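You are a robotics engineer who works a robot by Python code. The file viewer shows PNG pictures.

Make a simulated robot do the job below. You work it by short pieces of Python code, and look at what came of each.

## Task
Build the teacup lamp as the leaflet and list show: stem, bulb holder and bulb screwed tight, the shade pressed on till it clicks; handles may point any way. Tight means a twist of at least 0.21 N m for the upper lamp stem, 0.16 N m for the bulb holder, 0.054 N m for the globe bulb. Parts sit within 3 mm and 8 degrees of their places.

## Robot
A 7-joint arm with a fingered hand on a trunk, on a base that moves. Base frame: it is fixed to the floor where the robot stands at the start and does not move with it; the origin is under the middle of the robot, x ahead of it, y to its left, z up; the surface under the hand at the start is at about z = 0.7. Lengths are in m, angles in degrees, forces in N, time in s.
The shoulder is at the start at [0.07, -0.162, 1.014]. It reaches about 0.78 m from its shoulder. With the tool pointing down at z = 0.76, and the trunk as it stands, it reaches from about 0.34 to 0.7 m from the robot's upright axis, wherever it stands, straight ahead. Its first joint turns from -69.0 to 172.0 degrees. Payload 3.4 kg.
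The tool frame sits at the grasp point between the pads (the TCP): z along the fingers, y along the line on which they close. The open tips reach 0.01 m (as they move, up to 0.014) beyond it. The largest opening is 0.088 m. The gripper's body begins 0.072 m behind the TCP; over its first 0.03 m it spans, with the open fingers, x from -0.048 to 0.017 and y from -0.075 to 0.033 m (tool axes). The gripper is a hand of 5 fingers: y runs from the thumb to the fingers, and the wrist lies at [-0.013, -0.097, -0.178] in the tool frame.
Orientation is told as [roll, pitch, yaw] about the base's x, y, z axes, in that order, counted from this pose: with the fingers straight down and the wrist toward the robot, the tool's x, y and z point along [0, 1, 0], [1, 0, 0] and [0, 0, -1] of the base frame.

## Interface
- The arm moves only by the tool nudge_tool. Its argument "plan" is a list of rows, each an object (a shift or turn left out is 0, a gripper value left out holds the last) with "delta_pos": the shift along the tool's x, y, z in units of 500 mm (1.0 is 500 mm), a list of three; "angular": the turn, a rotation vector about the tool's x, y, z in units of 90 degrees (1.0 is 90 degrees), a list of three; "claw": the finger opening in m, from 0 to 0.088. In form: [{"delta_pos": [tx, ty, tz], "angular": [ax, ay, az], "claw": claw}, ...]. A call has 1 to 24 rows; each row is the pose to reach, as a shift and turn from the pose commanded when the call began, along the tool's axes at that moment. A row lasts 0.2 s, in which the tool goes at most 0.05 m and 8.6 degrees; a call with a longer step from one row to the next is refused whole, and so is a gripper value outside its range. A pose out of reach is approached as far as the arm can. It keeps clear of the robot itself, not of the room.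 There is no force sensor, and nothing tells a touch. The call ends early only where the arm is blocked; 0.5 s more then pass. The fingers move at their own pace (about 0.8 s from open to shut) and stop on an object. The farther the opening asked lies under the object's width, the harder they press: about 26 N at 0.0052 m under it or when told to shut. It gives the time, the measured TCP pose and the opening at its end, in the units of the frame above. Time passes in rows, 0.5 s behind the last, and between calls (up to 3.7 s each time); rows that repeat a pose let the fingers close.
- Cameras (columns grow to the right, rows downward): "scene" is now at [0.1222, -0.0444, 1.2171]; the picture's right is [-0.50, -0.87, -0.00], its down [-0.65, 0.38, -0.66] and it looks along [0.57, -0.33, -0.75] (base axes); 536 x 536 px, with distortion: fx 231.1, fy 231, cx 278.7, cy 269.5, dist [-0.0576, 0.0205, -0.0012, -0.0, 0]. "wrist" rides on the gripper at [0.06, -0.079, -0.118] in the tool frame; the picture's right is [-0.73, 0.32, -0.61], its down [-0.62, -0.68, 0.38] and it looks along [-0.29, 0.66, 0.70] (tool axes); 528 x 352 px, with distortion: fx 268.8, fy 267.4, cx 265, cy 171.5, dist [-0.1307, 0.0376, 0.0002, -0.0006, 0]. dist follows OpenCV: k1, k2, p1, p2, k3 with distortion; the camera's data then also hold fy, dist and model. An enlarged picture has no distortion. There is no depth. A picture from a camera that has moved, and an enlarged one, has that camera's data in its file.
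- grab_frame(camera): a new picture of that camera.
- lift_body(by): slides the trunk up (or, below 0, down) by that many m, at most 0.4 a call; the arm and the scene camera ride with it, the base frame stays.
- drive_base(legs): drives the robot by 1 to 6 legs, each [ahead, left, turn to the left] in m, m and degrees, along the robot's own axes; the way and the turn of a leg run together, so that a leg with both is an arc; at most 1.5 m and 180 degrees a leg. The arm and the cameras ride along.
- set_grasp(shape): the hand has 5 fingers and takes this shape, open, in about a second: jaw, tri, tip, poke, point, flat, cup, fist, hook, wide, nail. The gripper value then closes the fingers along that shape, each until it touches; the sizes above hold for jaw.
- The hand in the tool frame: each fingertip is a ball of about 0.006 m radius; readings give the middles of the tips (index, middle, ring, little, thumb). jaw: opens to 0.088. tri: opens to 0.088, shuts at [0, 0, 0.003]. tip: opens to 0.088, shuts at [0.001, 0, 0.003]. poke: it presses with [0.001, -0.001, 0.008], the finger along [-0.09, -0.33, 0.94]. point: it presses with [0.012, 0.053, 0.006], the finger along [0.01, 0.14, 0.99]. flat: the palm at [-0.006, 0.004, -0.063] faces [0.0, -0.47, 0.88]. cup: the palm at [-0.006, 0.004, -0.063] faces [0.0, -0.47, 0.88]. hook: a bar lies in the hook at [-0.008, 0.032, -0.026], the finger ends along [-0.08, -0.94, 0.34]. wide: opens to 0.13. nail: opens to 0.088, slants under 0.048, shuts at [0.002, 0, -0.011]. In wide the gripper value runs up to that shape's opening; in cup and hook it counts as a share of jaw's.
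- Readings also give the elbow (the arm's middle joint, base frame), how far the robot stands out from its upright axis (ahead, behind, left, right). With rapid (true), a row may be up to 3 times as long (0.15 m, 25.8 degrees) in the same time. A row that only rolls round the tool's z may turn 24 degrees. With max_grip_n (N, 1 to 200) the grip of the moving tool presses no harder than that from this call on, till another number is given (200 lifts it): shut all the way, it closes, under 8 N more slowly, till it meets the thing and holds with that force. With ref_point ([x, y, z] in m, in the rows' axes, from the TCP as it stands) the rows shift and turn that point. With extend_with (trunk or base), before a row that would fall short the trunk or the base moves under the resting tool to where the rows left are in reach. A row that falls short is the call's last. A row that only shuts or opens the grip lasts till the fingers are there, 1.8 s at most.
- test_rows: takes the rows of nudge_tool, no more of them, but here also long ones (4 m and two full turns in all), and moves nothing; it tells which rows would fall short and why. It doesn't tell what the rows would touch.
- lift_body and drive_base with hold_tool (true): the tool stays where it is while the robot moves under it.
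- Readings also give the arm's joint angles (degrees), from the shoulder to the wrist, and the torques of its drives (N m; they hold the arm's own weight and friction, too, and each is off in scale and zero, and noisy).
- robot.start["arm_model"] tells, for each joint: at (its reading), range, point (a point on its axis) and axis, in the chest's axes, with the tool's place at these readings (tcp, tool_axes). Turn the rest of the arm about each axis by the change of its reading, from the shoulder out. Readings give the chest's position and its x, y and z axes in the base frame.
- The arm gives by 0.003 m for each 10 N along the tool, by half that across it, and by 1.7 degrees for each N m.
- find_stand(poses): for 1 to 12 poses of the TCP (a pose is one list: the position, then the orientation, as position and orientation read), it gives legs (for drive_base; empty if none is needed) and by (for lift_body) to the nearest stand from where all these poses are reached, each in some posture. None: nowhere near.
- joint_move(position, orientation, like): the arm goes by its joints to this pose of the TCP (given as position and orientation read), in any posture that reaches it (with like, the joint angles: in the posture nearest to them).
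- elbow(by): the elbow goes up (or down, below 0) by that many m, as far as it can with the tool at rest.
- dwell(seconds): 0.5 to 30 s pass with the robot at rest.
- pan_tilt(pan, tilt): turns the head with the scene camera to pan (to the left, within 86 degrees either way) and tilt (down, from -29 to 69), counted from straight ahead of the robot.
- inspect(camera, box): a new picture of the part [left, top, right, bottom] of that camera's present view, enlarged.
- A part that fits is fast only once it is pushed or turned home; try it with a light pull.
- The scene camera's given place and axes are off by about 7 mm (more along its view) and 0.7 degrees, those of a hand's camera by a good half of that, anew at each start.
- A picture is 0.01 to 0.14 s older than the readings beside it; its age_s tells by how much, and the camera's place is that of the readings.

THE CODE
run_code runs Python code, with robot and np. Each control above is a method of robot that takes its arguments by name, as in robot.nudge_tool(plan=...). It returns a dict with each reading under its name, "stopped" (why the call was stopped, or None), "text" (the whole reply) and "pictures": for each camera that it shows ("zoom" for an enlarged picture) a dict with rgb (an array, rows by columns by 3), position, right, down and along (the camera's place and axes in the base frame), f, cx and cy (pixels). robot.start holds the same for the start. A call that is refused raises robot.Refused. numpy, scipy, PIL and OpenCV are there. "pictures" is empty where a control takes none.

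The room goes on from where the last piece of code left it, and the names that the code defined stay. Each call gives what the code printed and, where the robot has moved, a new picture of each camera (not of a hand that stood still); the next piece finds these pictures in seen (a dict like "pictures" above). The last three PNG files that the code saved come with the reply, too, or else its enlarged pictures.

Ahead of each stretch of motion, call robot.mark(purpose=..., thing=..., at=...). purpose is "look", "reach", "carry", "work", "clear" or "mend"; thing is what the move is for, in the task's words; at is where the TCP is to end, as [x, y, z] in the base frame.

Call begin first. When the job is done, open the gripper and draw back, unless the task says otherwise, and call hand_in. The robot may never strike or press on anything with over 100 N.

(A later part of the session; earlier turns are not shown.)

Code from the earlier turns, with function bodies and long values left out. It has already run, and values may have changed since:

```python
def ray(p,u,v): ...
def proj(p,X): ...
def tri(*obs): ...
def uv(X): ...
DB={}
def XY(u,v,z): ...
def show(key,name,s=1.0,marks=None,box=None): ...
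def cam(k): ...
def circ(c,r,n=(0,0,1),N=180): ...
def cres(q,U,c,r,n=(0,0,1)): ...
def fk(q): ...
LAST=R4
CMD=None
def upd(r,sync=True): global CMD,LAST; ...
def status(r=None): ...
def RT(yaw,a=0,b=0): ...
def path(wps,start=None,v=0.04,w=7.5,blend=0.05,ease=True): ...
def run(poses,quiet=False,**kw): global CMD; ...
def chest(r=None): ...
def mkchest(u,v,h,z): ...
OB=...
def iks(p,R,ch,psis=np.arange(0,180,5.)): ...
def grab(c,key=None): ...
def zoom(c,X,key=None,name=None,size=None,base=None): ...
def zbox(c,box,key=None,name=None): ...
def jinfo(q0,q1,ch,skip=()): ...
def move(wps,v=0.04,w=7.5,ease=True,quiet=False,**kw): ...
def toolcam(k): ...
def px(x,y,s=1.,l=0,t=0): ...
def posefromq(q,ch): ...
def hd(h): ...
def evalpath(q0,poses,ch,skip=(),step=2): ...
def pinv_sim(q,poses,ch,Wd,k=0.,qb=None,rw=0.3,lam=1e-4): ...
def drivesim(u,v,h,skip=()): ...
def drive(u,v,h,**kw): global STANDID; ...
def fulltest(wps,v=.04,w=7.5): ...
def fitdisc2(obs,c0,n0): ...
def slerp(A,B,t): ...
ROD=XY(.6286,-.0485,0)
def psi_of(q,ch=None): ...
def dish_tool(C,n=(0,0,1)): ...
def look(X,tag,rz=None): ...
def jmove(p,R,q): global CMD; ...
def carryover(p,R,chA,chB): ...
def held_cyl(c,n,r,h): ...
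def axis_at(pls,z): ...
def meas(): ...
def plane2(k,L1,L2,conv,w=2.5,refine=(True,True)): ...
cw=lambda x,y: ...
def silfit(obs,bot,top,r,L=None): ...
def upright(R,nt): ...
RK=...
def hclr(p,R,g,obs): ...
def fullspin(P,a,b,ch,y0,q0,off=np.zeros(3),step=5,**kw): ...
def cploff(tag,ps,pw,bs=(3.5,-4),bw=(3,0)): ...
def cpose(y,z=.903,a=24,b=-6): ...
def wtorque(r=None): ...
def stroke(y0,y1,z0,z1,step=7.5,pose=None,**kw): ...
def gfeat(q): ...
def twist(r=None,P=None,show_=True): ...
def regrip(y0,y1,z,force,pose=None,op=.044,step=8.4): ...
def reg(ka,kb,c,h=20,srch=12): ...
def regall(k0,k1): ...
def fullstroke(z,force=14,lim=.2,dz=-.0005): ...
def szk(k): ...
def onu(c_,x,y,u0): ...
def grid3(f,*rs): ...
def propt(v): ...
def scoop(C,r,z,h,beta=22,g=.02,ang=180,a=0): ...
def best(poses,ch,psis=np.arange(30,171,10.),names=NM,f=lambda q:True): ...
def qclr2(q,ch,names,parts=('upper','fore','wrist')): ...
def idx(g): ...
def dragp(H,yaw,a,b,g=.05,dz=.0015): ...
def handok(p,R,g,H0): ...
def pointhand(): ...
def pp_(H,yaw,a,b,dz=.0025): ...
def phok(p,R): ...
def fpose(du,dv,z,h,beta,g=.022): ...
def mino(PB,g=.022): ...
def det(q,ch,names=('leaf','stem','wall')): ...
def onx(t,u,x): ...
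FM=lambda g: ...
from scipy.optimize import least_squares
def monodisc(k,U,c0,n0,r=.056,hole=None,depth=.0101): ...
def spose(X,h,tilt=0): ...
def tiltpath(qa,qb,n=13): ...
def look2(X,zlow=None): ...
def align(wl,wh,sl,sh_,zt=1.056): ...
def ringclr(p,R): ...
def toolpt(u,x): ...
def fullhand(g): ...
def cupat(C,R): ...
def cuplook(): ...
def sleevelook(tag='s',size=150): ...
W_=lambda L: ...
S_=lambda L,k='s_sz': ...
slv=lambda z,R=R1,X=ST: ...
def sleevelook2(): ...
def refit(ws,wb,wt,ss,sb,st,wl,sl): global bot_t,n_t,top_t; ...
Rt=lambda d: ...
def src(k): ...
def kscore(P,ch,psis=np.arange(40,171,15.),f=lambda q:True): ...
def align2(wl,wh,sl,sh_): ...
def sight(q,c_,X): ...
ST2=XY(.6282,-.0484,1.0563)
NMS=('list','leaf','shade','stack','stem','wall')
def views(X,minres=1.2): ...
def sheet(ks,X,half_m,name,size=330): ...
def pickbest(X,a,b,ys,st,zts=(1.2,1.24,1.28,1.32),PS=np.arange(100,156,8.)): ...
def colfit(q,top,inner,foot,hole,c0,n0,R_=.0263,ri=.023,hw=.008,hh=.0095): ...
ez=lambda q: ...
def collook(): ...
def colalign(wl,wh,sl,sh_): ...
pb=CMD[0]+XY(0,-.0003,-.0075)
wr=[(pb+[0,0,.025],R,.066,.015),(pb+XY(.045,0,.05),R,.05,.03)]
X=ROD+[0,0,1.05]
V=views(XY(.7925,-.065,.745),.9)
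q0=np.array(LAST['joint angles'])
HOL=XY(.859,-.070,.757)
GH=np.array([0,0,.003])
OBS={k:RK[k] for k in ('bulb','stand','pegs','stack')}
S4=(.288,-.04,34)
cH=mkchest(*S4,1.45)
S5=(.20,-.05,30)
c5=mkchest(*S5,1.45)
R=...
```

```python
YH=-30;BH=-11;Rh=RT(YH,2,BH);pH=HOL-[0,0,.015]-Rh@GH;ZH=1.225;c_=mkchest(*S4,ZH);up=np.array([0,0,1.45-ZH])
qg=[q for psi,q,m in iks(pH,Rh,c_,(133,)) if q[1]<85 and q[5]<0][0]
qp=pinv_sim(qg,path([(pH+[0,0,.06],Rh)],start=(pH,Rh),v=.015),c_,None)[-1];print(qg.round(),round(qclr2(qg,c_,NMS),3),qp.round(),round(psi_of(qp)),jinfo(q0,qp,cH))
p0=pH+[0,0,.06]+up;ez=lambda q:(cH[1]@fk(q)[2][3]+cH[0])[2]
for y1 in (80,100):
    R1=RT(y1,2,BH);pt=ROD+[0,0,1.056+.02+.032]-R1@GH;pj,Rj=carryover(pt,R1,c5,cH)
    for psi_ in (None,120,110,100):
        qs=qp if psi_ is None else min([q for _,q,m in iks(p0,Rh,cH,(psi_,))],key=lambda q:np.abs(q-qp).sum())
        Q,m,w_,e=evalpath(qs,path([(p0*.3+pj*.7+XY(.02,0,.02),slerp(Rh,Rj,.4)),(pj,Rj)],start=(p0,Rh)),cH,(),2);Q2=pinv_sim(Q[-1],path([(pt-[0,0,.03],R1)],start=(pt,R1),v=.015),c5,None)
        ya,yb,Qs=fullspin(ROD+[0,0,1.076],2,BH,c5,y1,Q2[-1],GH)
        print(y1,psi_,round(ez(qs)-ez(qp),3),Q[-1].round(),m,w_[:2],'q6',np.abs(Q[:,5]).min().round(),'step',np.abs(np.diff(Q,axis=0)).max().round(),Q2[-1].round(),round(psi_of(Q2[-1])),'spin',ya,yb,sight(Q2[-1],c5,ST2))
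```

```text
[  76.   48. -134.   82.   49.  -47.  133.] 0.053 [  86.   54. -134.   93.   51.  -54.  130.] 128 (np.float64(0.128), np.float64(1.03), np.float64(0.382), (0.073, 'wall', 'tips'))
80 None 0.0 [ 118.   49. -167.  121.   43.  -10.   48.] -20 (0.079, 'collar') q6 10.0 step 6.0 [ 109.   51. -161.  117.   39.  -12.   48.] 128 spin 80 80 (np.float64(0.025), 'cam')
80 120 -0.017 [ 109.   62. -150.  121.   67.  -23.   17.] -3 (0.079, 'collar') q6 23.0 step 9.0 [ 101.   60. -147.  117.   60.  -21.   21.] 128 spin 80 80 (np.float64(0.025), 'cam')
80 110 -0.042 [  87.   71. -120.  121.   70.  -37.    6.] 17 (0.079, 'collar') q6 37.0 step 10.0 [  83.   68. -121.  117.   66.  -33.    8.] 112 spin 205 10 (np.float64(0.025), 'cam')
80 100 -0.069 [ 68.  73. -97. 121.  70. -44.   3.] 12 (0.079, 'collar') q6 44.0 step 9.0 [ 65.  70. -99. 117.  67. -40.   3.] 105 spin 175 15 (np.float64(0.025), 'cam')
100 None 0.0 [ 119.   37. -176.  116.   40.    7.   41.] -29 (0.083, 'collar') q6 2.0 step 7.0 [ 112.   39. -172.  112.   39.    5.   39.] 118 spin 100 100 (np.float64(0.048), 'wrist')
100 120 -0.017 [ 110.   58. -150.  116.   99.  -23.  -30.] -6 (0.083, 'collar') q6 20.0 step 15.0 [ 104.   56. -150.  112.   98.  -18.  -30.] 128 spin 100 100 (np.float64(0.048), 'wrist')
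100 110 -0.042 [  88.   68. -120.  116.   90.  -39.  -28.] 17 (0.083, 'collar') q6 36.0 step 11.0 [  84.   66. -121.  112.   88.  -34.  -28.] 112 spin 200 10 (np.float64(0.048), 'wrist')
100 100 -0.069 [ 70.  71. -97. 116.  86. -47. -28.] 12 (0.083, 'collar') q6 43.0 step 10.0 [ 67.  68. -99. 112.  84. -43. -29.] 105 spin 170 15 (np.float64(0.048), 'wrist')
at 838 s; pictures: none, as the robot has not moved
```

```python
robot.mark(purpose='reach',thing='bulb holder',at=[float(x) for x in pH])
c,l=drivesim(*S4);assert c>.03
drive(*S4)
ch=chest();pre=pH+[0,0,.065+ch[0][2]-ZH];qp=min([q for psi,q,m in iks(pre,Rh,ch,(128,)) if q[1]<85 and q[5]<0],key=lambda q:np.abs(q-qp).sum())
q0=np.array(LAST['joint angles']);ji=jinfo(q0,qp,ch);o={}
for s in np.linspace(0,1,21):
    for k,v in hclr(*posefromq(q0+(qp-q0)*s,ch),.05,{k:OB[k] for k in ('stack','leaf')}).items(): o[k]=round(min(o.get(k,9),v),3)
print(qp.round(),ji,o);assert ji[3][0]>.04 and min(o.values())>.035
jmove(pre,Rh,qp)
c_=(np.r_[chest()[0][:2],ZH],chest()[1]);q1=np.array(LAST['joint angles']);print(det(q1,c_,NMS),qclr2(q1,c_,NMS),hclr(*posefromq(q1,c_),.05,OBS));assert qclr2(q1,c_,NMS)>.035
upd(robot.lift_body(by=ZH-LAST['chest position'][2]));status()
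look(HOL,'h');zoom('wrist',HOL-[0,0,.015],'h_wz',base=DB['h_w'],size=130)
show('h_wz','a.png',2,marks=proj(cam('h_wz'),circ(HOL,.0147,N=16)));show('h_sz','b.png',1.5,marks=proj(cam('h_sz'),circ(HOL,.0147,N=8)))
```

```text
drive clearance (0.045, 'collar', 'tips') legs 0.148
t 839.6 stop None pos [ 0.7087 -0.2572  1.098 ] uv [ 0.7539 -0.0085  1.098 ] ori [7.3, 2.6, 82.8] grip 0.0494 tri
  q [59.3, 68.3, -85.2, 100.0, -73.0, 47.1, 130.5] tq [7.95, 4.73, 4.3, 1.04, 0.35, -0.33, -0.04] elbow uv [ 0.693  -0.2996  1.3789] base [0.2602, -0.1362, 14.8] chest z 1.45
  meas-cmd mm [0. 0. 0.] deg [0. 0. 0.]
  base uv [ 0.2909 -0.042   0.    ] 34.1
[  88.   53. -136.   94.   52.  -54.  131.] (np.float64(0.13), np.float64(1.035), np.float64(0.383), (0.073, 'wall', 'tips')) {'stack': 0.109, 'leaf': 0.159, 'wall': 0.046, 'floor': 0.311}
t 842.5 stop None pos [ 0.7887 -0.3501  1.0345] uv [ 0.8601 -0.0697  1.0345] ori [1.9, 11.2, -49.4] grip 0.0496 tri
  q [87.0, 54.1, -133.5, 94.7, 51.9, -55.8, 129.2] tq [10.06, 0.08, 2.93, -0.18, -0.15, -0.29, -0.05] elbow uv [ 0.7308 -0.2235  1.4184] base [0.2602, -0.1362, 14.8] chest z 1.4477
  meas-cmd mm [ 0.8  0.4 -0.4] deg [ 0.09  0.2  -0.08]
{} 0.06552681402586344 {'bulb': 0.04034031471631743, 'stand': 0.07955475827111402, 'pegs': 0.09902660108675779, 'stack': 0.07160022885345257, 'leaf': 0.10674623125596225, 'wall': 0.06654061383111498, 'floor': 0.08857714257163618}
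t 845.6 stop None pos [ 0.7888 -0.3502  0.8135] uv [ 0.8602 -0.0698  0.8135] ori [1.8, 11.2, -49.3] grip 0.0496 tri
  q [85.6, 53.9, -132.4, 93.9, 51.4, -55.8, 129.0] tq [9.17, 0.44, 3.11, -0.59, -0.34, -0.13, 0.0] elbow uv [ 0.7326 -0.2245  1.1981] base [0.2602, -0.1362, 14.8] chest z 1.2308
  meas-cmd mm [0. 0. 0.] deg [0. 0. 0.]
at 846 s; pictures: scene, wrist, a.png, b.png
```

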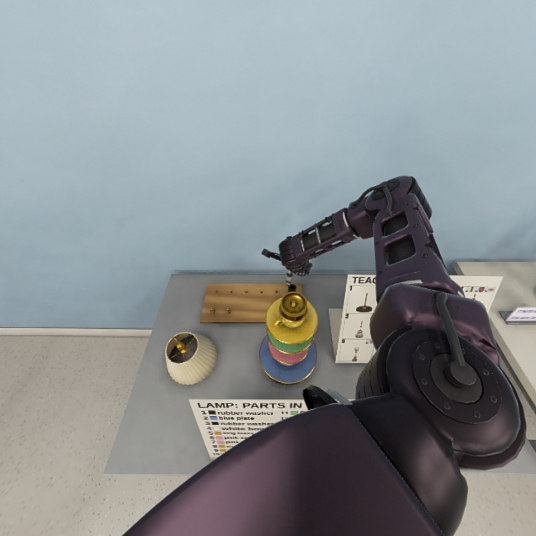

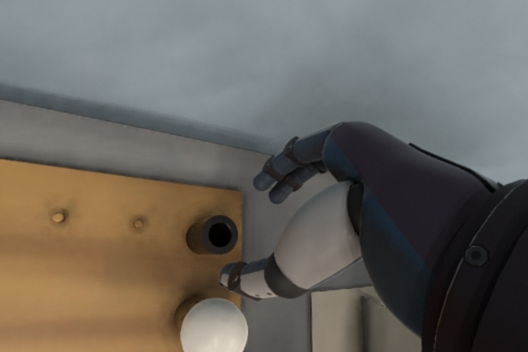

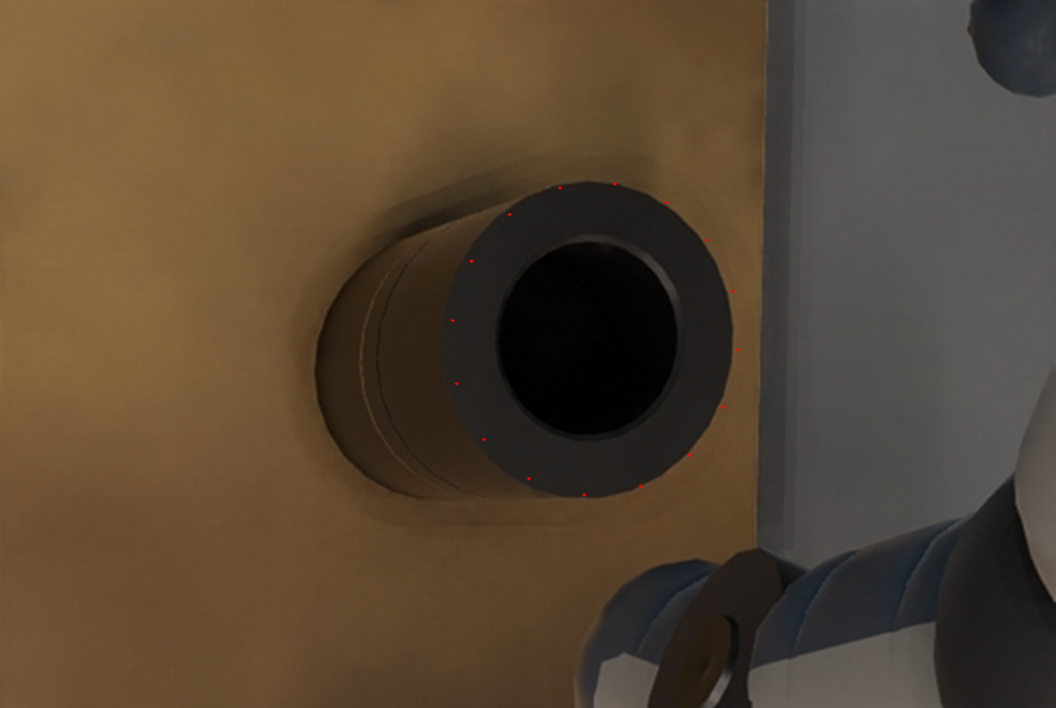

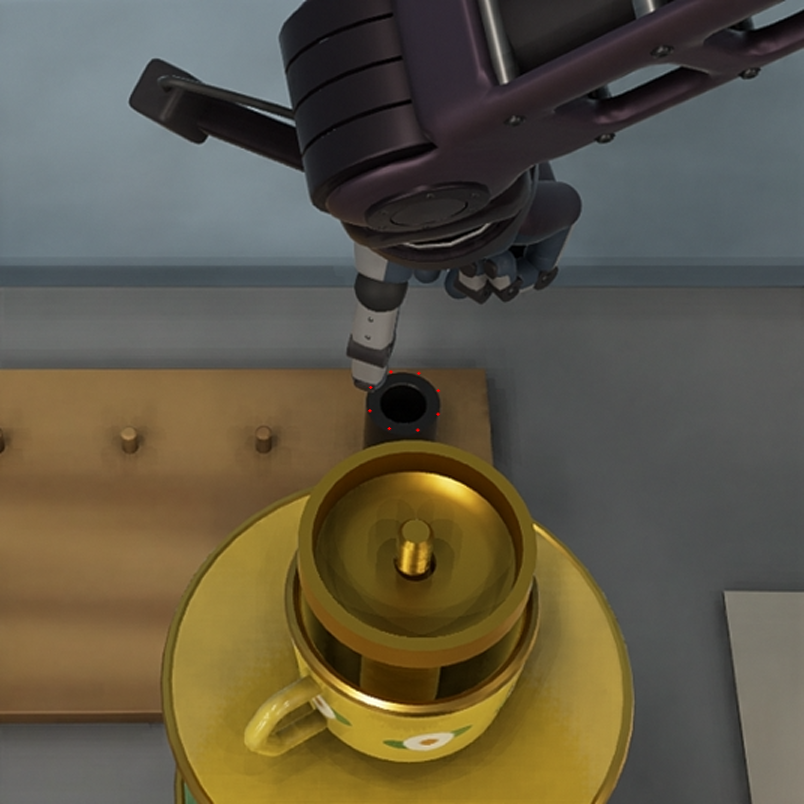

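```python
Ut=np.array(W_([(444,340),(456,272),(500,210),(590,181),(670,205),(720,268),(733,335),(715,415),(665,475),(590,497),(515,475),(462,415)]))
Ub=np.array(W_([(316,370),(324,318),(358,268),(325,420),(360,470),(410,496)]))
Ui=np.array(W_([(500,340),(525,272),(592,242),(655,272),(678,335),(652,408),(588,436),(525,405)]))
q=cam('h_wz')
f=lambda x:np.r_[cres(q,Ut,np.r_[x[:2],x[2]],x[3],np.array([0,0,1.])),cres(q,Ub,np.r_[x[:2],.710],x[3],np.array([0,0,1.])),cres(q,Ui,np.r_[x[:2],x[2]-.001],x[4],np.array([0,0,1.]))]
s=least_squares(f,np.r_[HOL,.0147,.009],x_scale=.001);print(uv(s.x[:3]),s.x[3:],np.sqrt(np.mean(s.fun**2)))
HOL=s.x[:3].copy();RH=s.x[3];LH=HOL[2]-.710
pH=HOL-[0,0,.0155]-Rh@GH
w=[(pH+[0,0,.03],Rh,.044,.018),(pH,Rh,.044,.01)]
print([round(hclr(p,R,.044,OBS)['bulb'],3) for p,R,_ in path(w)])
Q=pinv_sim(LAST['joint angles'],path(w),chest(),None);print(det(Q[-1],chest(),NMS));assert qclr2(Q[-1],chest(),NMS)>.03
move(w)
grab('wrist','h_w');zoom('wrist',HOL-[0,0,.015],'h_wz',base=DB['h_w'],size=170)
pm,Rm=meas();d=pm+Rm@GH-HOL;print('y,x,z mm',d@hd(YH)*1000,d@hd(YH+90)*1000,d[2]*1000)
show('h_wz','a.png',2,marks=proj(cam('h_wz'),circ(HOL,RH,N=16)))
```

```text
[ 0.8591 -0.0702  0.7551] [0.0151 0.0092] 0.00012520363146623325
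[0.038, 0.03, 0.021, 0.016, 0.015, 0.015, 0.015, 0.015]
{}
t 847.5 stop None pos [ 0.7871 -0.3515  0.7407] uv [ 0.859  -0.0716  0.7407] ori [2.0, 10.8, -49.1] grip 0.0435 tri
  q [70.5, 49.4, -124.3, 81.8, 46.1, -51.0, 130.0] tq [9.23, 2.51, 2.86, -0.18, -0.31, -0.22, 0.04] elbow uv [ 0.7243 -0.2108  1.1355] base [0.2602, -0.1362, 14.8] chest z 1.2243
  meas-cmd mm [-0.8 -0.8 -1.9] deg [-0.15 -0.13  0.2 ]
y,x,z mm 0.061488689515227866 -1.1097892227160868 -17.353628813075673
at 847 s; pictures: scene, wrist, a.png
```

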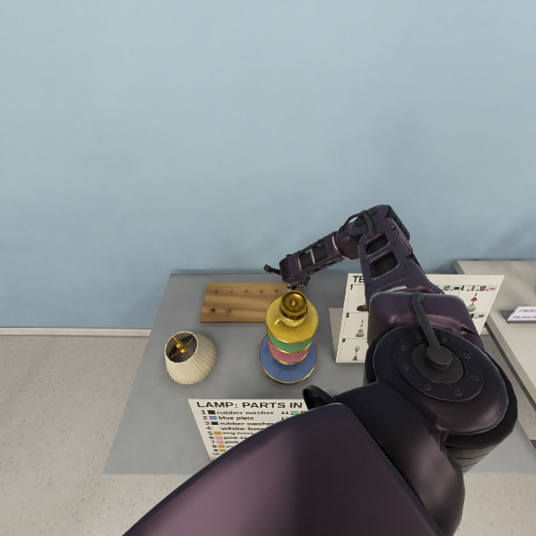

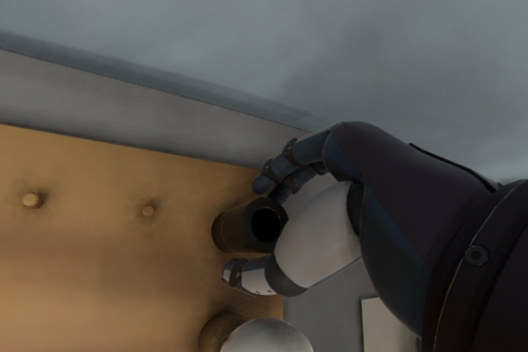

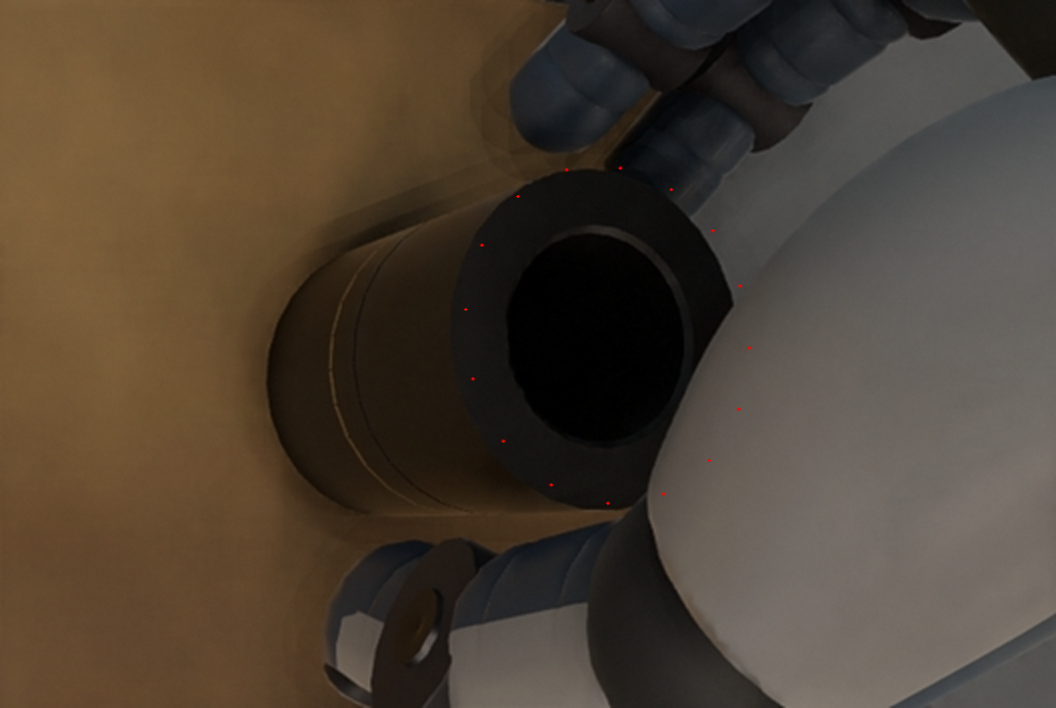

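```python
p2=CMD[0]+.0022*hd(YH+90)+[0,0,.001]
run([(p2,Rh,None),(p2,Rh,None),(p2,Rh,0.0)],max_grip_n=8,quiet=True);print(np.array(LAST['fingertips'])[[0,1,4]],LAST['grip_width'])
assert LAST['grip_width']>.02
robot.mark(purpose='carry',thing='bulb holder',at=[float(x) for x in ROD+[0,0,1.08]])
top_t,n_t=dish_tool(HOL+.001*hd(YH+90));LH=.045;RH=.015
move([(CMD[0]+[0,0,.014],Rh,0.0,.006),(CMD[0]+[0,0,.055],Rh,0.0,.015)],quiet=True);print(np.array(LAST['fingertips'])[[0,1,4]],LAST['grip_width'])
RK.pop('holder',None)
pm,Rm=meas();grab('wrist','h_w');zbox('wrist',[190,175,310,280],'h_wz');tc=toolcam('h_wz')
show('h_wz','a.png',2,marks=np.vstack([proj(tc,circ(top_t,RH,n_t,N=16)),proj(tc,circ(top_t-LH*n_t,RH,n_t,N=16))]))
```

```text
[[ 0.0075  0.0167  0.003 ]
 [-0.007   0.0178  0.0027]
 [ 0.0002 -0.0187  0.0017]] 0.0243
[[ 0.007   0.0159  0.0024]
 [-0.0076  0.0181  0.0035]
 [ 0.0002 -0.0176  0.0021]] 0.0232
at 851 s; pictures: scene, wrist, a.png
```

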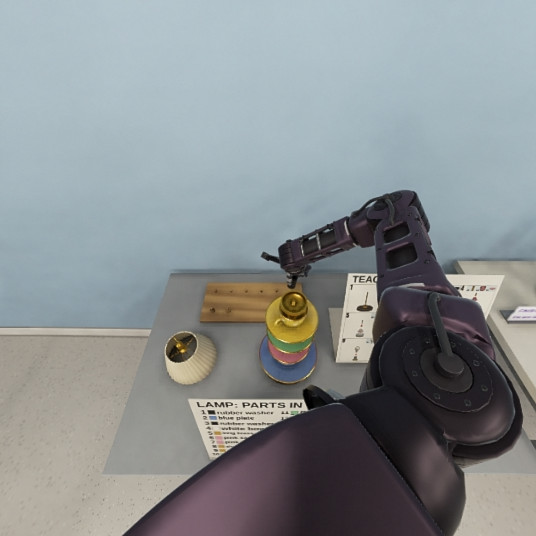

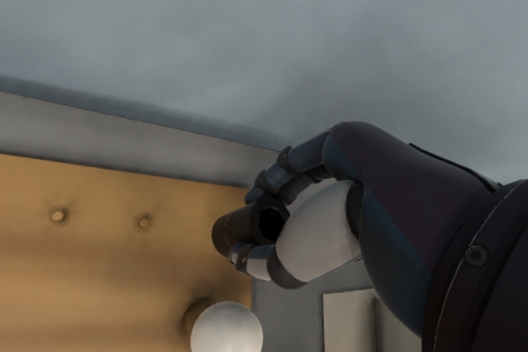

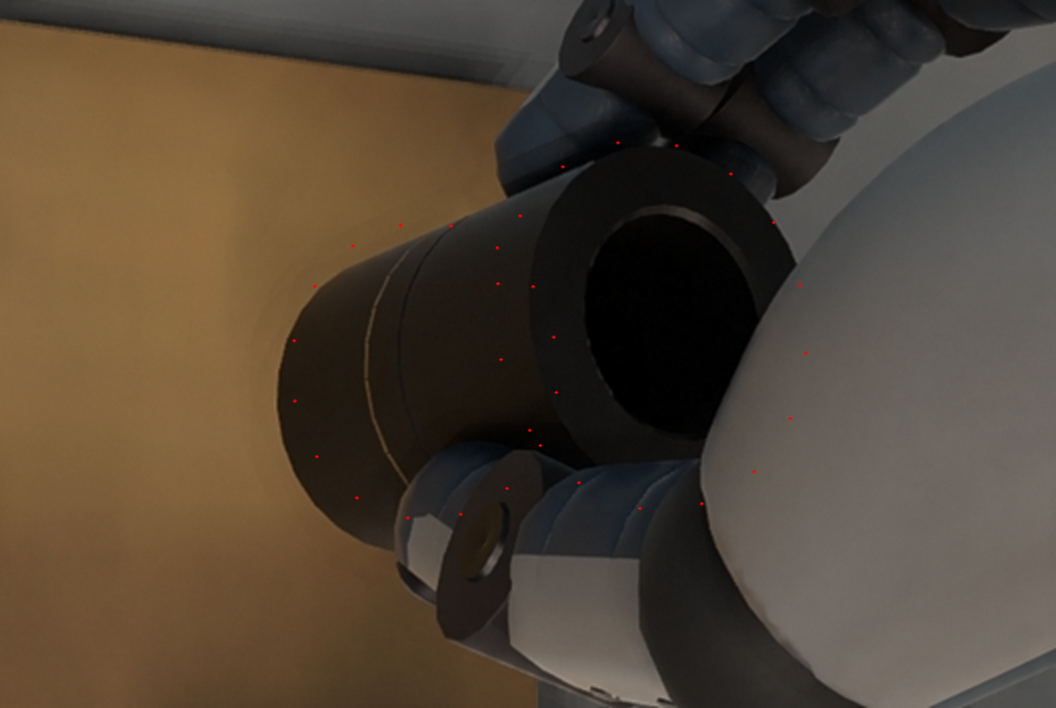

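```python
def monocyl(k,sides,bot,top,b0,t0,r,L):
    DB['_tc']=DB[k];q=toolcam(k)
    def res(x):
        b,t=x[:3],x[3:];n=(t-b)/np.linalg.norm(t-b);o=[]
        for u in sides:
            p,d=ray(q,*u);m=np.cross(d,n);o.append(abs((p-b)@m)/np.linalg.norm(m)-r)
        for U,c in ((bot,b),(top,t)):
            for u in U:
                p,d=ray(q,*u);X=p+d*((c-p)@n)/(d@n);o.append((np.linalg.norm(X-c)-r)*.8)
        o.append(3*(np.linalg.norm(t-b)-L));return np.array(o)*1000
    f=least_squares(res,np.r_[b0,t0],x_scale=.001);b,t=f.x[:3],f.x[3:];print('tool: bot',b.round(4),'top',t.round(4),'n',((t-b)/L).round(3),'rms %.2f'%np.sqrt(np.mean(f.fun**2)));return b,t
print(n_t)
b,t=monocyl('h_wz',W_([(400,245),(470,214),(560,175)]),W_([(278,400),(286,340),(312,292),(350,266),(288,462),(320,515),(365,544)]),W_([(529,290),(541,215),(585,163),(650,146),(720,168),(775,222),(795,262),(538,365),(565,430)]),top_t-LH*n_t,top_t,RH,LH)
top_t,bot_t=t,b;n_t=(t-b)/np.linalg.norm(t-b);HELD=held_cyl(top_t,n_t,.015,.045);print(uv(Rm@n_t))
upd(robot.lift_body(by=1.45-LAST['chest position'][2]))
ch=chest();q0=np.array(LAST['joint angles']);p0,R0c=meas();ez=lambda q:(ch[1]@fk(q)[2][3]+ch[0])[2]
qs=min([q for _,q,m in iks(p0,R0c,ch,(112,))],key=lambda q:np.abs(q-q0).sum());print(round(psi_of(q0)),ez(qs)-ez(q0))
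upd(robot.elbow(by=float(ez(qs)-ez(q0))));q1=np.array(LAST['joint angles']);print(round(psi_of(q1)),q1)
ch=chest();c5=mkchest(*S5,ch[0][2]);R1=upright(RT(98,2,BH),n_t);pt=ST2+[0,0,.024]-R1@bot_t;pj,Rj=carryover(pt,R1,c5,ch)
w=[(CMD[0]*.3+pj*.7+XY(.02,0,.02),slerp(CMD[1],Rj,.45),0.0),(pj,Rj,0.0)]
Q,m,w_,e=evalpath(q1,path(w),ch,(),1);print(Q[::3].round(),Q[-1].round(),m,w_,fulltest(w))
```

```text
[ 0.0343 -0.1874 -0.9817]
tool: bot [-0.0015  0.0015  0.0318] top [-0.0017 -0.0017 -0.0131] n [-0.005 -0.071 -0.997] rms 0.12
[ 0.0816 -0.0931  0.9923]
120 -0.020417465992538242
112 [  70.1   56.9 -111.5   91.7   45.8  -62.1  122.6]
[[  70.   58. -112.   93.   45.  -62.  121.]
 [  74.   63. -114.  105.   37.  -58.  111.]
 [  79.   69. -117.  116.   34.  -53.   94.]
 [  84.   73. -120.  121.   36.  -44.   73.]
 [  89.   74. -125.  121.   45.  -33.   47.]
 [  98.   72. -136.  119.   65.  -23.   12.]
 [ 103.   68. -142.  118.   93.  -22.  -29.]] [ 102.   68. -141.  117.   95.  -22.  -32.] 5 (0.065, 'collar', 'held') every row is in reach
at 855 s; pictures: scene, wrist
```

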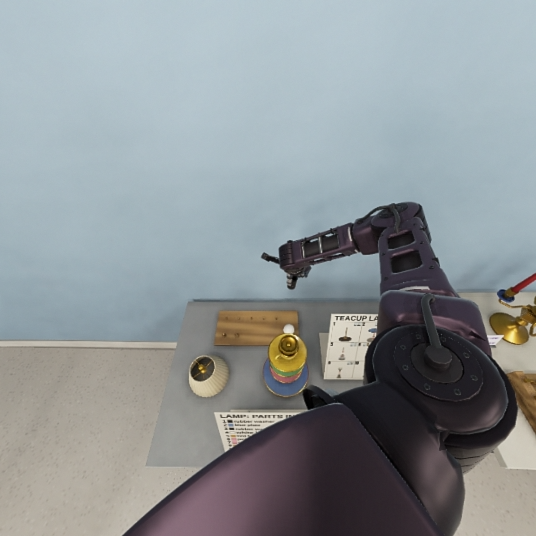

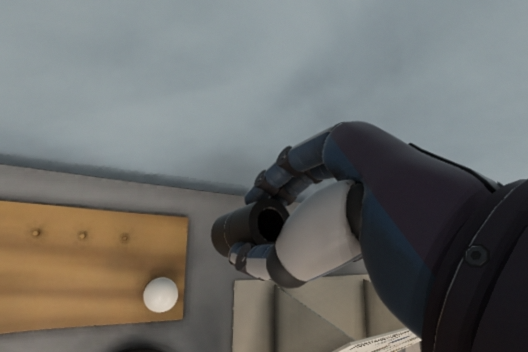

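```python
p0,R0c=meas()
for psi_ in (107,103,98):
    qs=min([q for _,q,m in iks(p0,R0c,ch,(psi_,))],key=lambda q:np.abs(q-q1).sum());Q,m,w_,e=evalpath(qs,path(w),ch,(),3);print(psi_,round(ez(qs)-ez(q1),3),Q[-1].round(),m,round(psi_of(Q[-1])))
upd(robot.elbow(by=-.02));q1=np.array(LAST['joint angles']);print(round(psi_of(q1)),q1)
w=[(CMD[0]*.3+pj*.7+XY(.02,0,.02),slerp(CMD[1],Rj,.45),0.0),(pj,Rj,0.0)]
Q,m,w_,e=evalpath(q1,path(w),ch,(),1);print(Q[-1].round(),m,w_);assert m>=6 and w_[0]>.04
move(w)
c,l=drivesim(*S5);assert c>.015
drive(*S5)
def holdlook():
    pm,Rm=meas();T,B=pm+Rm@top_t,pm+Rm@bot_t;n=Rm@n_t;print('bot-ST2',uv(B-ST2)*1000,np.array(LAST['fingertips'])[[0,1,4]])
    grab('wrist','h_w');grab('scene','h_s');zbox('wrist',[150,180,310,290],'h_wz');zoom('scene',B,'h_sz',base=DB['h_s'],size=50)
    show('h_wz','a.png',2,marks=proj(toolcam('h_wz'),np.vstack([circ(top_t,RH,n_t,N=12),circ(bot_t,RH,n_t,N=12)])))
    show('h_sz','b.png',1.8,marks=proj(cam('h_sz'),np.vstack([circ(T,RH,n,N=8),circ(B,RH,n,N=8)])))
holdlook()
```

```text
107 -0.016 [  85.   73. -119.  117.   90.  -31.  -32.] 16 112
103 -0.027 [  77.   74. -109.  117.   89.  -34.  -32.] 14 108
98 -0.04 [ 68.  74. -98. 117.  88. -37. -32.] 11 105
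108 [ 61.7  58.1 -99.2  91.5  43.2 -65.9 118.3]
[  85.   73. -118.  117.   90.  -31.  -32.] 16 (0.065, 'collar', 'held')
t 860.4 stop None pos [ 0.67   -0.2476  1.112 ] uv [ 0.7142 -0.0122  1.112 ] ori [-0.2, 3.7, 82.3] grip 0.0217 tri
  q [83.4, 73.2, -116.6, 118.1, 89.2, -31.6, -30.6] tq [6.37, 0.66, 4.03, 0.81, 0.23, 0.31, -0.02] elbow uv [ 0.6878 -0.314   1.427 ] base [0.2602, -0.1362, 14.8] chest z 1.4507
  meas-cmd mm [0.4 1.4 0.5] deg [0.25 0.   0.04]
drive clearance (0.026, 'stem', 'held') legs 0.15
t 862.2 stop None pos [ 0.5714 -0.256   1.1115] uv [ 0.6239 -0.0528  1.1115] ori [-0.2, 3.7, 78.1] grip 0.0217 tri
  q [83.5, 73.4, -116.6, 118.2, 89.4, -31.7, -30.8] tq [6.34, 1.45, 4.13, 1.02, 0.23, 0.37, 0.04] elbow uv [ 0.5752 -0.3519  1.4236] base [0.1697, -0.1127, 10.4] chest z 1.4508
  meas-cmd mm [0. 0. 0.] deg [0. 0. 0.]
  base uv [ 0.1977 -0.0497  0.    ] 29.700000000000003
bot-ST2 [-2.6744 -4.7498 23.3673] [[ 0.007   0.0159  0.0024]
 [-0.0075  0.017   0.0027]
 [-0.0004 -0.0179  0.0032]]
at 862 s; pictures: scene, wrist, a.png, b.png
```

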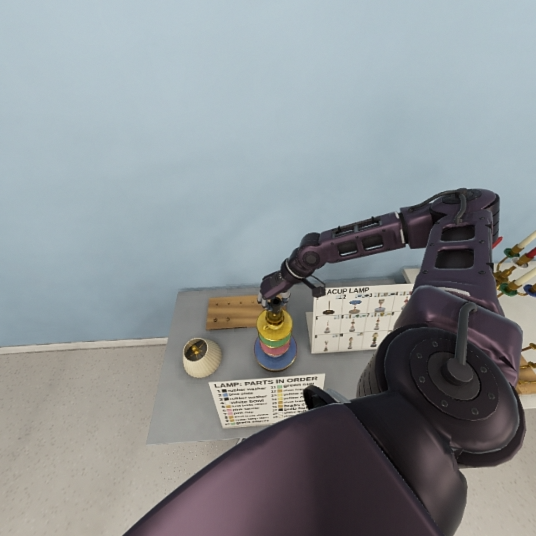

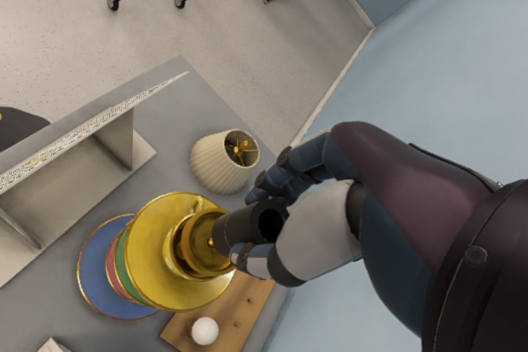

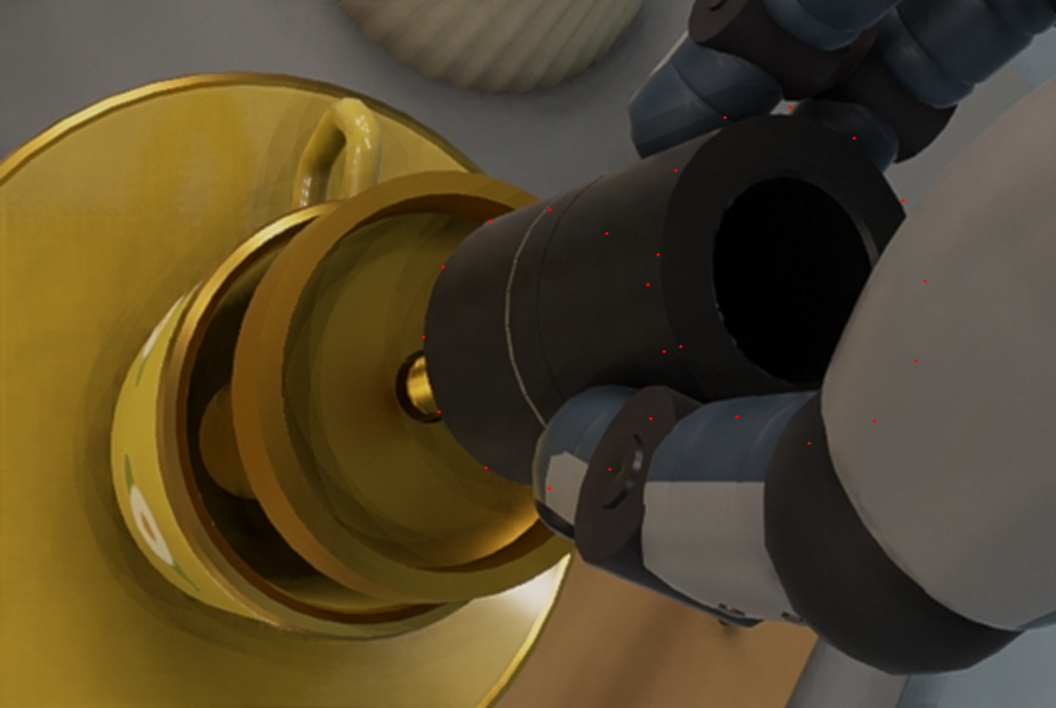

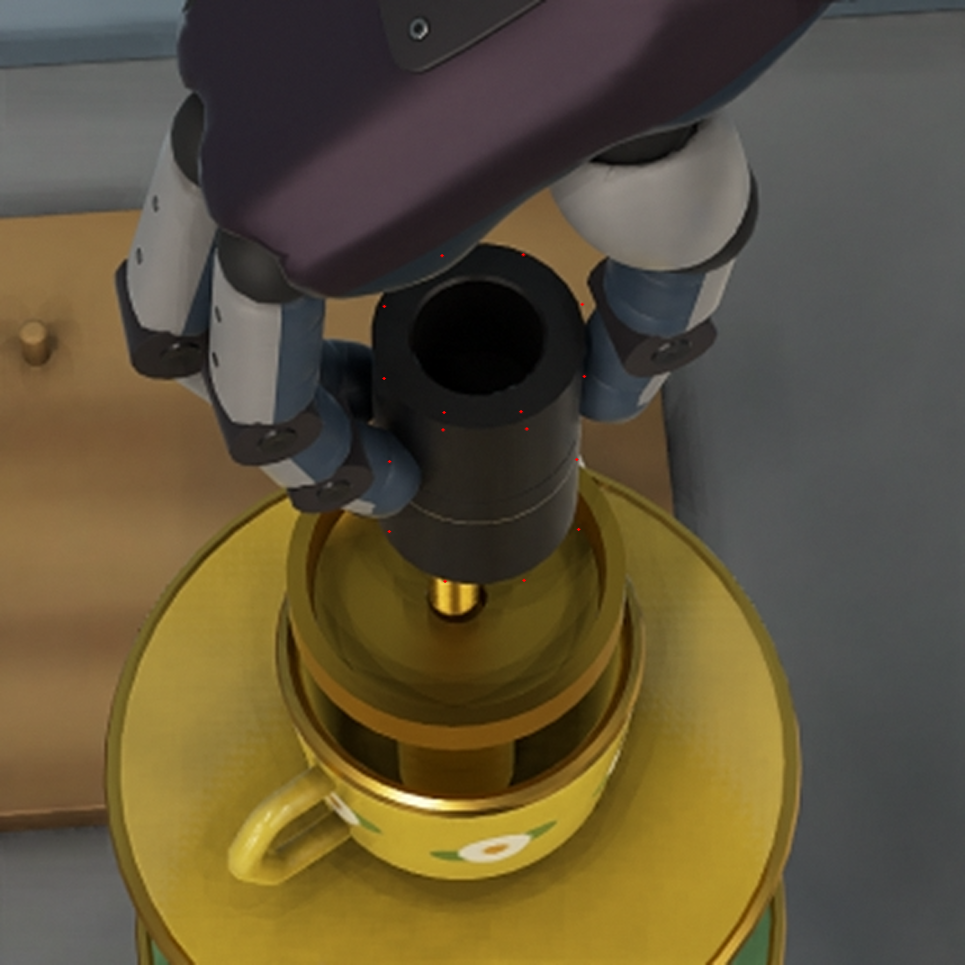

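```python
S18=lambda L:[px(x,y,1.8) for x,y in L]
def holdfit(ws,wb,wt,ss,sb,st,wc,sc):
    global top_t,bot_t,n_t
    pm,Rm=meas();b,t=silfit([('h_wz',W_(ws),W_(wb),W_(wt)),('h_sz',S18(ss),S18(sb),S18(st))],pm+Rm@bot_t,pm+Rm@top_t,RH,LH)
    c,n,e=fitdisc2([('h_wz',np.array(W_(wc)),.0263),('h_sz',np.array(S18(sc)),.0263)],ROD+[0,0,1.05],[0,0,1]);print('collar',uv(c),uv(n).round(3),round(e,5),'bottom - collar mm',uv(b-c)*1000)
    top_t,bot_t=Rm.T@(t-pm),Rm.T@(b-pm);n_t=(top_t-bot_t)/np.linalg.norm(top_t-bot_t);print(top_t,n_t);return b,c
b,c=holdfit([(520,208),(600,176),(690,140)],[(424,345),(430,295),(452,252),(485,224),(435,400),(465,450),(505,477)],[(662,245),(675,180),(715,135),(775,114),(835,135),(885,185),(905,215),(672,315),(695,372)],
 [(373,400),(582,400),(580,450)],[(385,530),(420,570),(478,585),(535,570),(570,525)],[(372,335),(385,292),(480,244),(545,262),(585,335),(560,395),(480,428),(405,402)],
 [(258,385),(275,305),(320,230),(385,185),(455,172),(520,195),(275,460),(320,535),(390,585),(460,602),(530,580)],[(287,595),(296,530),(626,600),(612,520),(310,660),(370,712),(455,729),(545,708),(605,660)])
Hc,e=tri((cam('h_wz'),*cw(429,386)),(cam('h_sz'),*px(457,598,1.8)));print('collar hole',uv(Hc),e)
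pw=plane2('h_wz',[(412,364),(426,357)],[(421,417),(438,412)],cw,refine=(False,False));ps2=plane2('h_sz',[(432,582),(432,600)],[(480,586),(480,600)],lambda x,y:px(x,y,1.8),refine=(False,False))
A=axis_at([pw,ps2],1.044);print('stem',uv(A),'stem - collar',uv(A-c)*1000)
```

```text
bot [ 0.6268 -0.0524  1.0782] top [ 0.6279 -0.0527  1.1232] L 0.0450 tilt deg [ 1.3 -0.4] rms 0.20
collar [ 0.6299 -0.049   1.0475] [0.015 0.04  0.999] 0.00049 bottom - collar mm [-3.0655 -3.3657 30.7415]
[-0.004  -0.0012 -0.0117] [-0.0255 -0.0752 -0.9968]
collar hole [ 0.6298 -0.049   1.039 ] [0.0003, 0.0003]
stem [ 0.6298 -0.0491  1.044 ] stem - collar [-0.1472 -0.059  -3.5013]
at 862 s; pictures: none, as the robot has not moved
```

```python
AX=np.r_[A[:2],c[2]+.005];pm,Rm=meas();R1=upright(CMD[1],n_t);tgt=CMD[0]+(AX+[0,0,.0055]-R1@bot_t-pm)
move([(tgt+[0,0,.008],R1,0.0,.007),(tgt,R1,0.0,.004)],quiet=True)
holdlook()
```

```text
bot-ST2 [-0.7153 -0.6431  3.0274] [[ 0.007   0.0159  0.0024]
 [-0.0075  0.017   0.0027]
 [-0.0004 -0.0179  0.0032]]
at 864 s; pictures: scene, wrist, a.png, b.png
```

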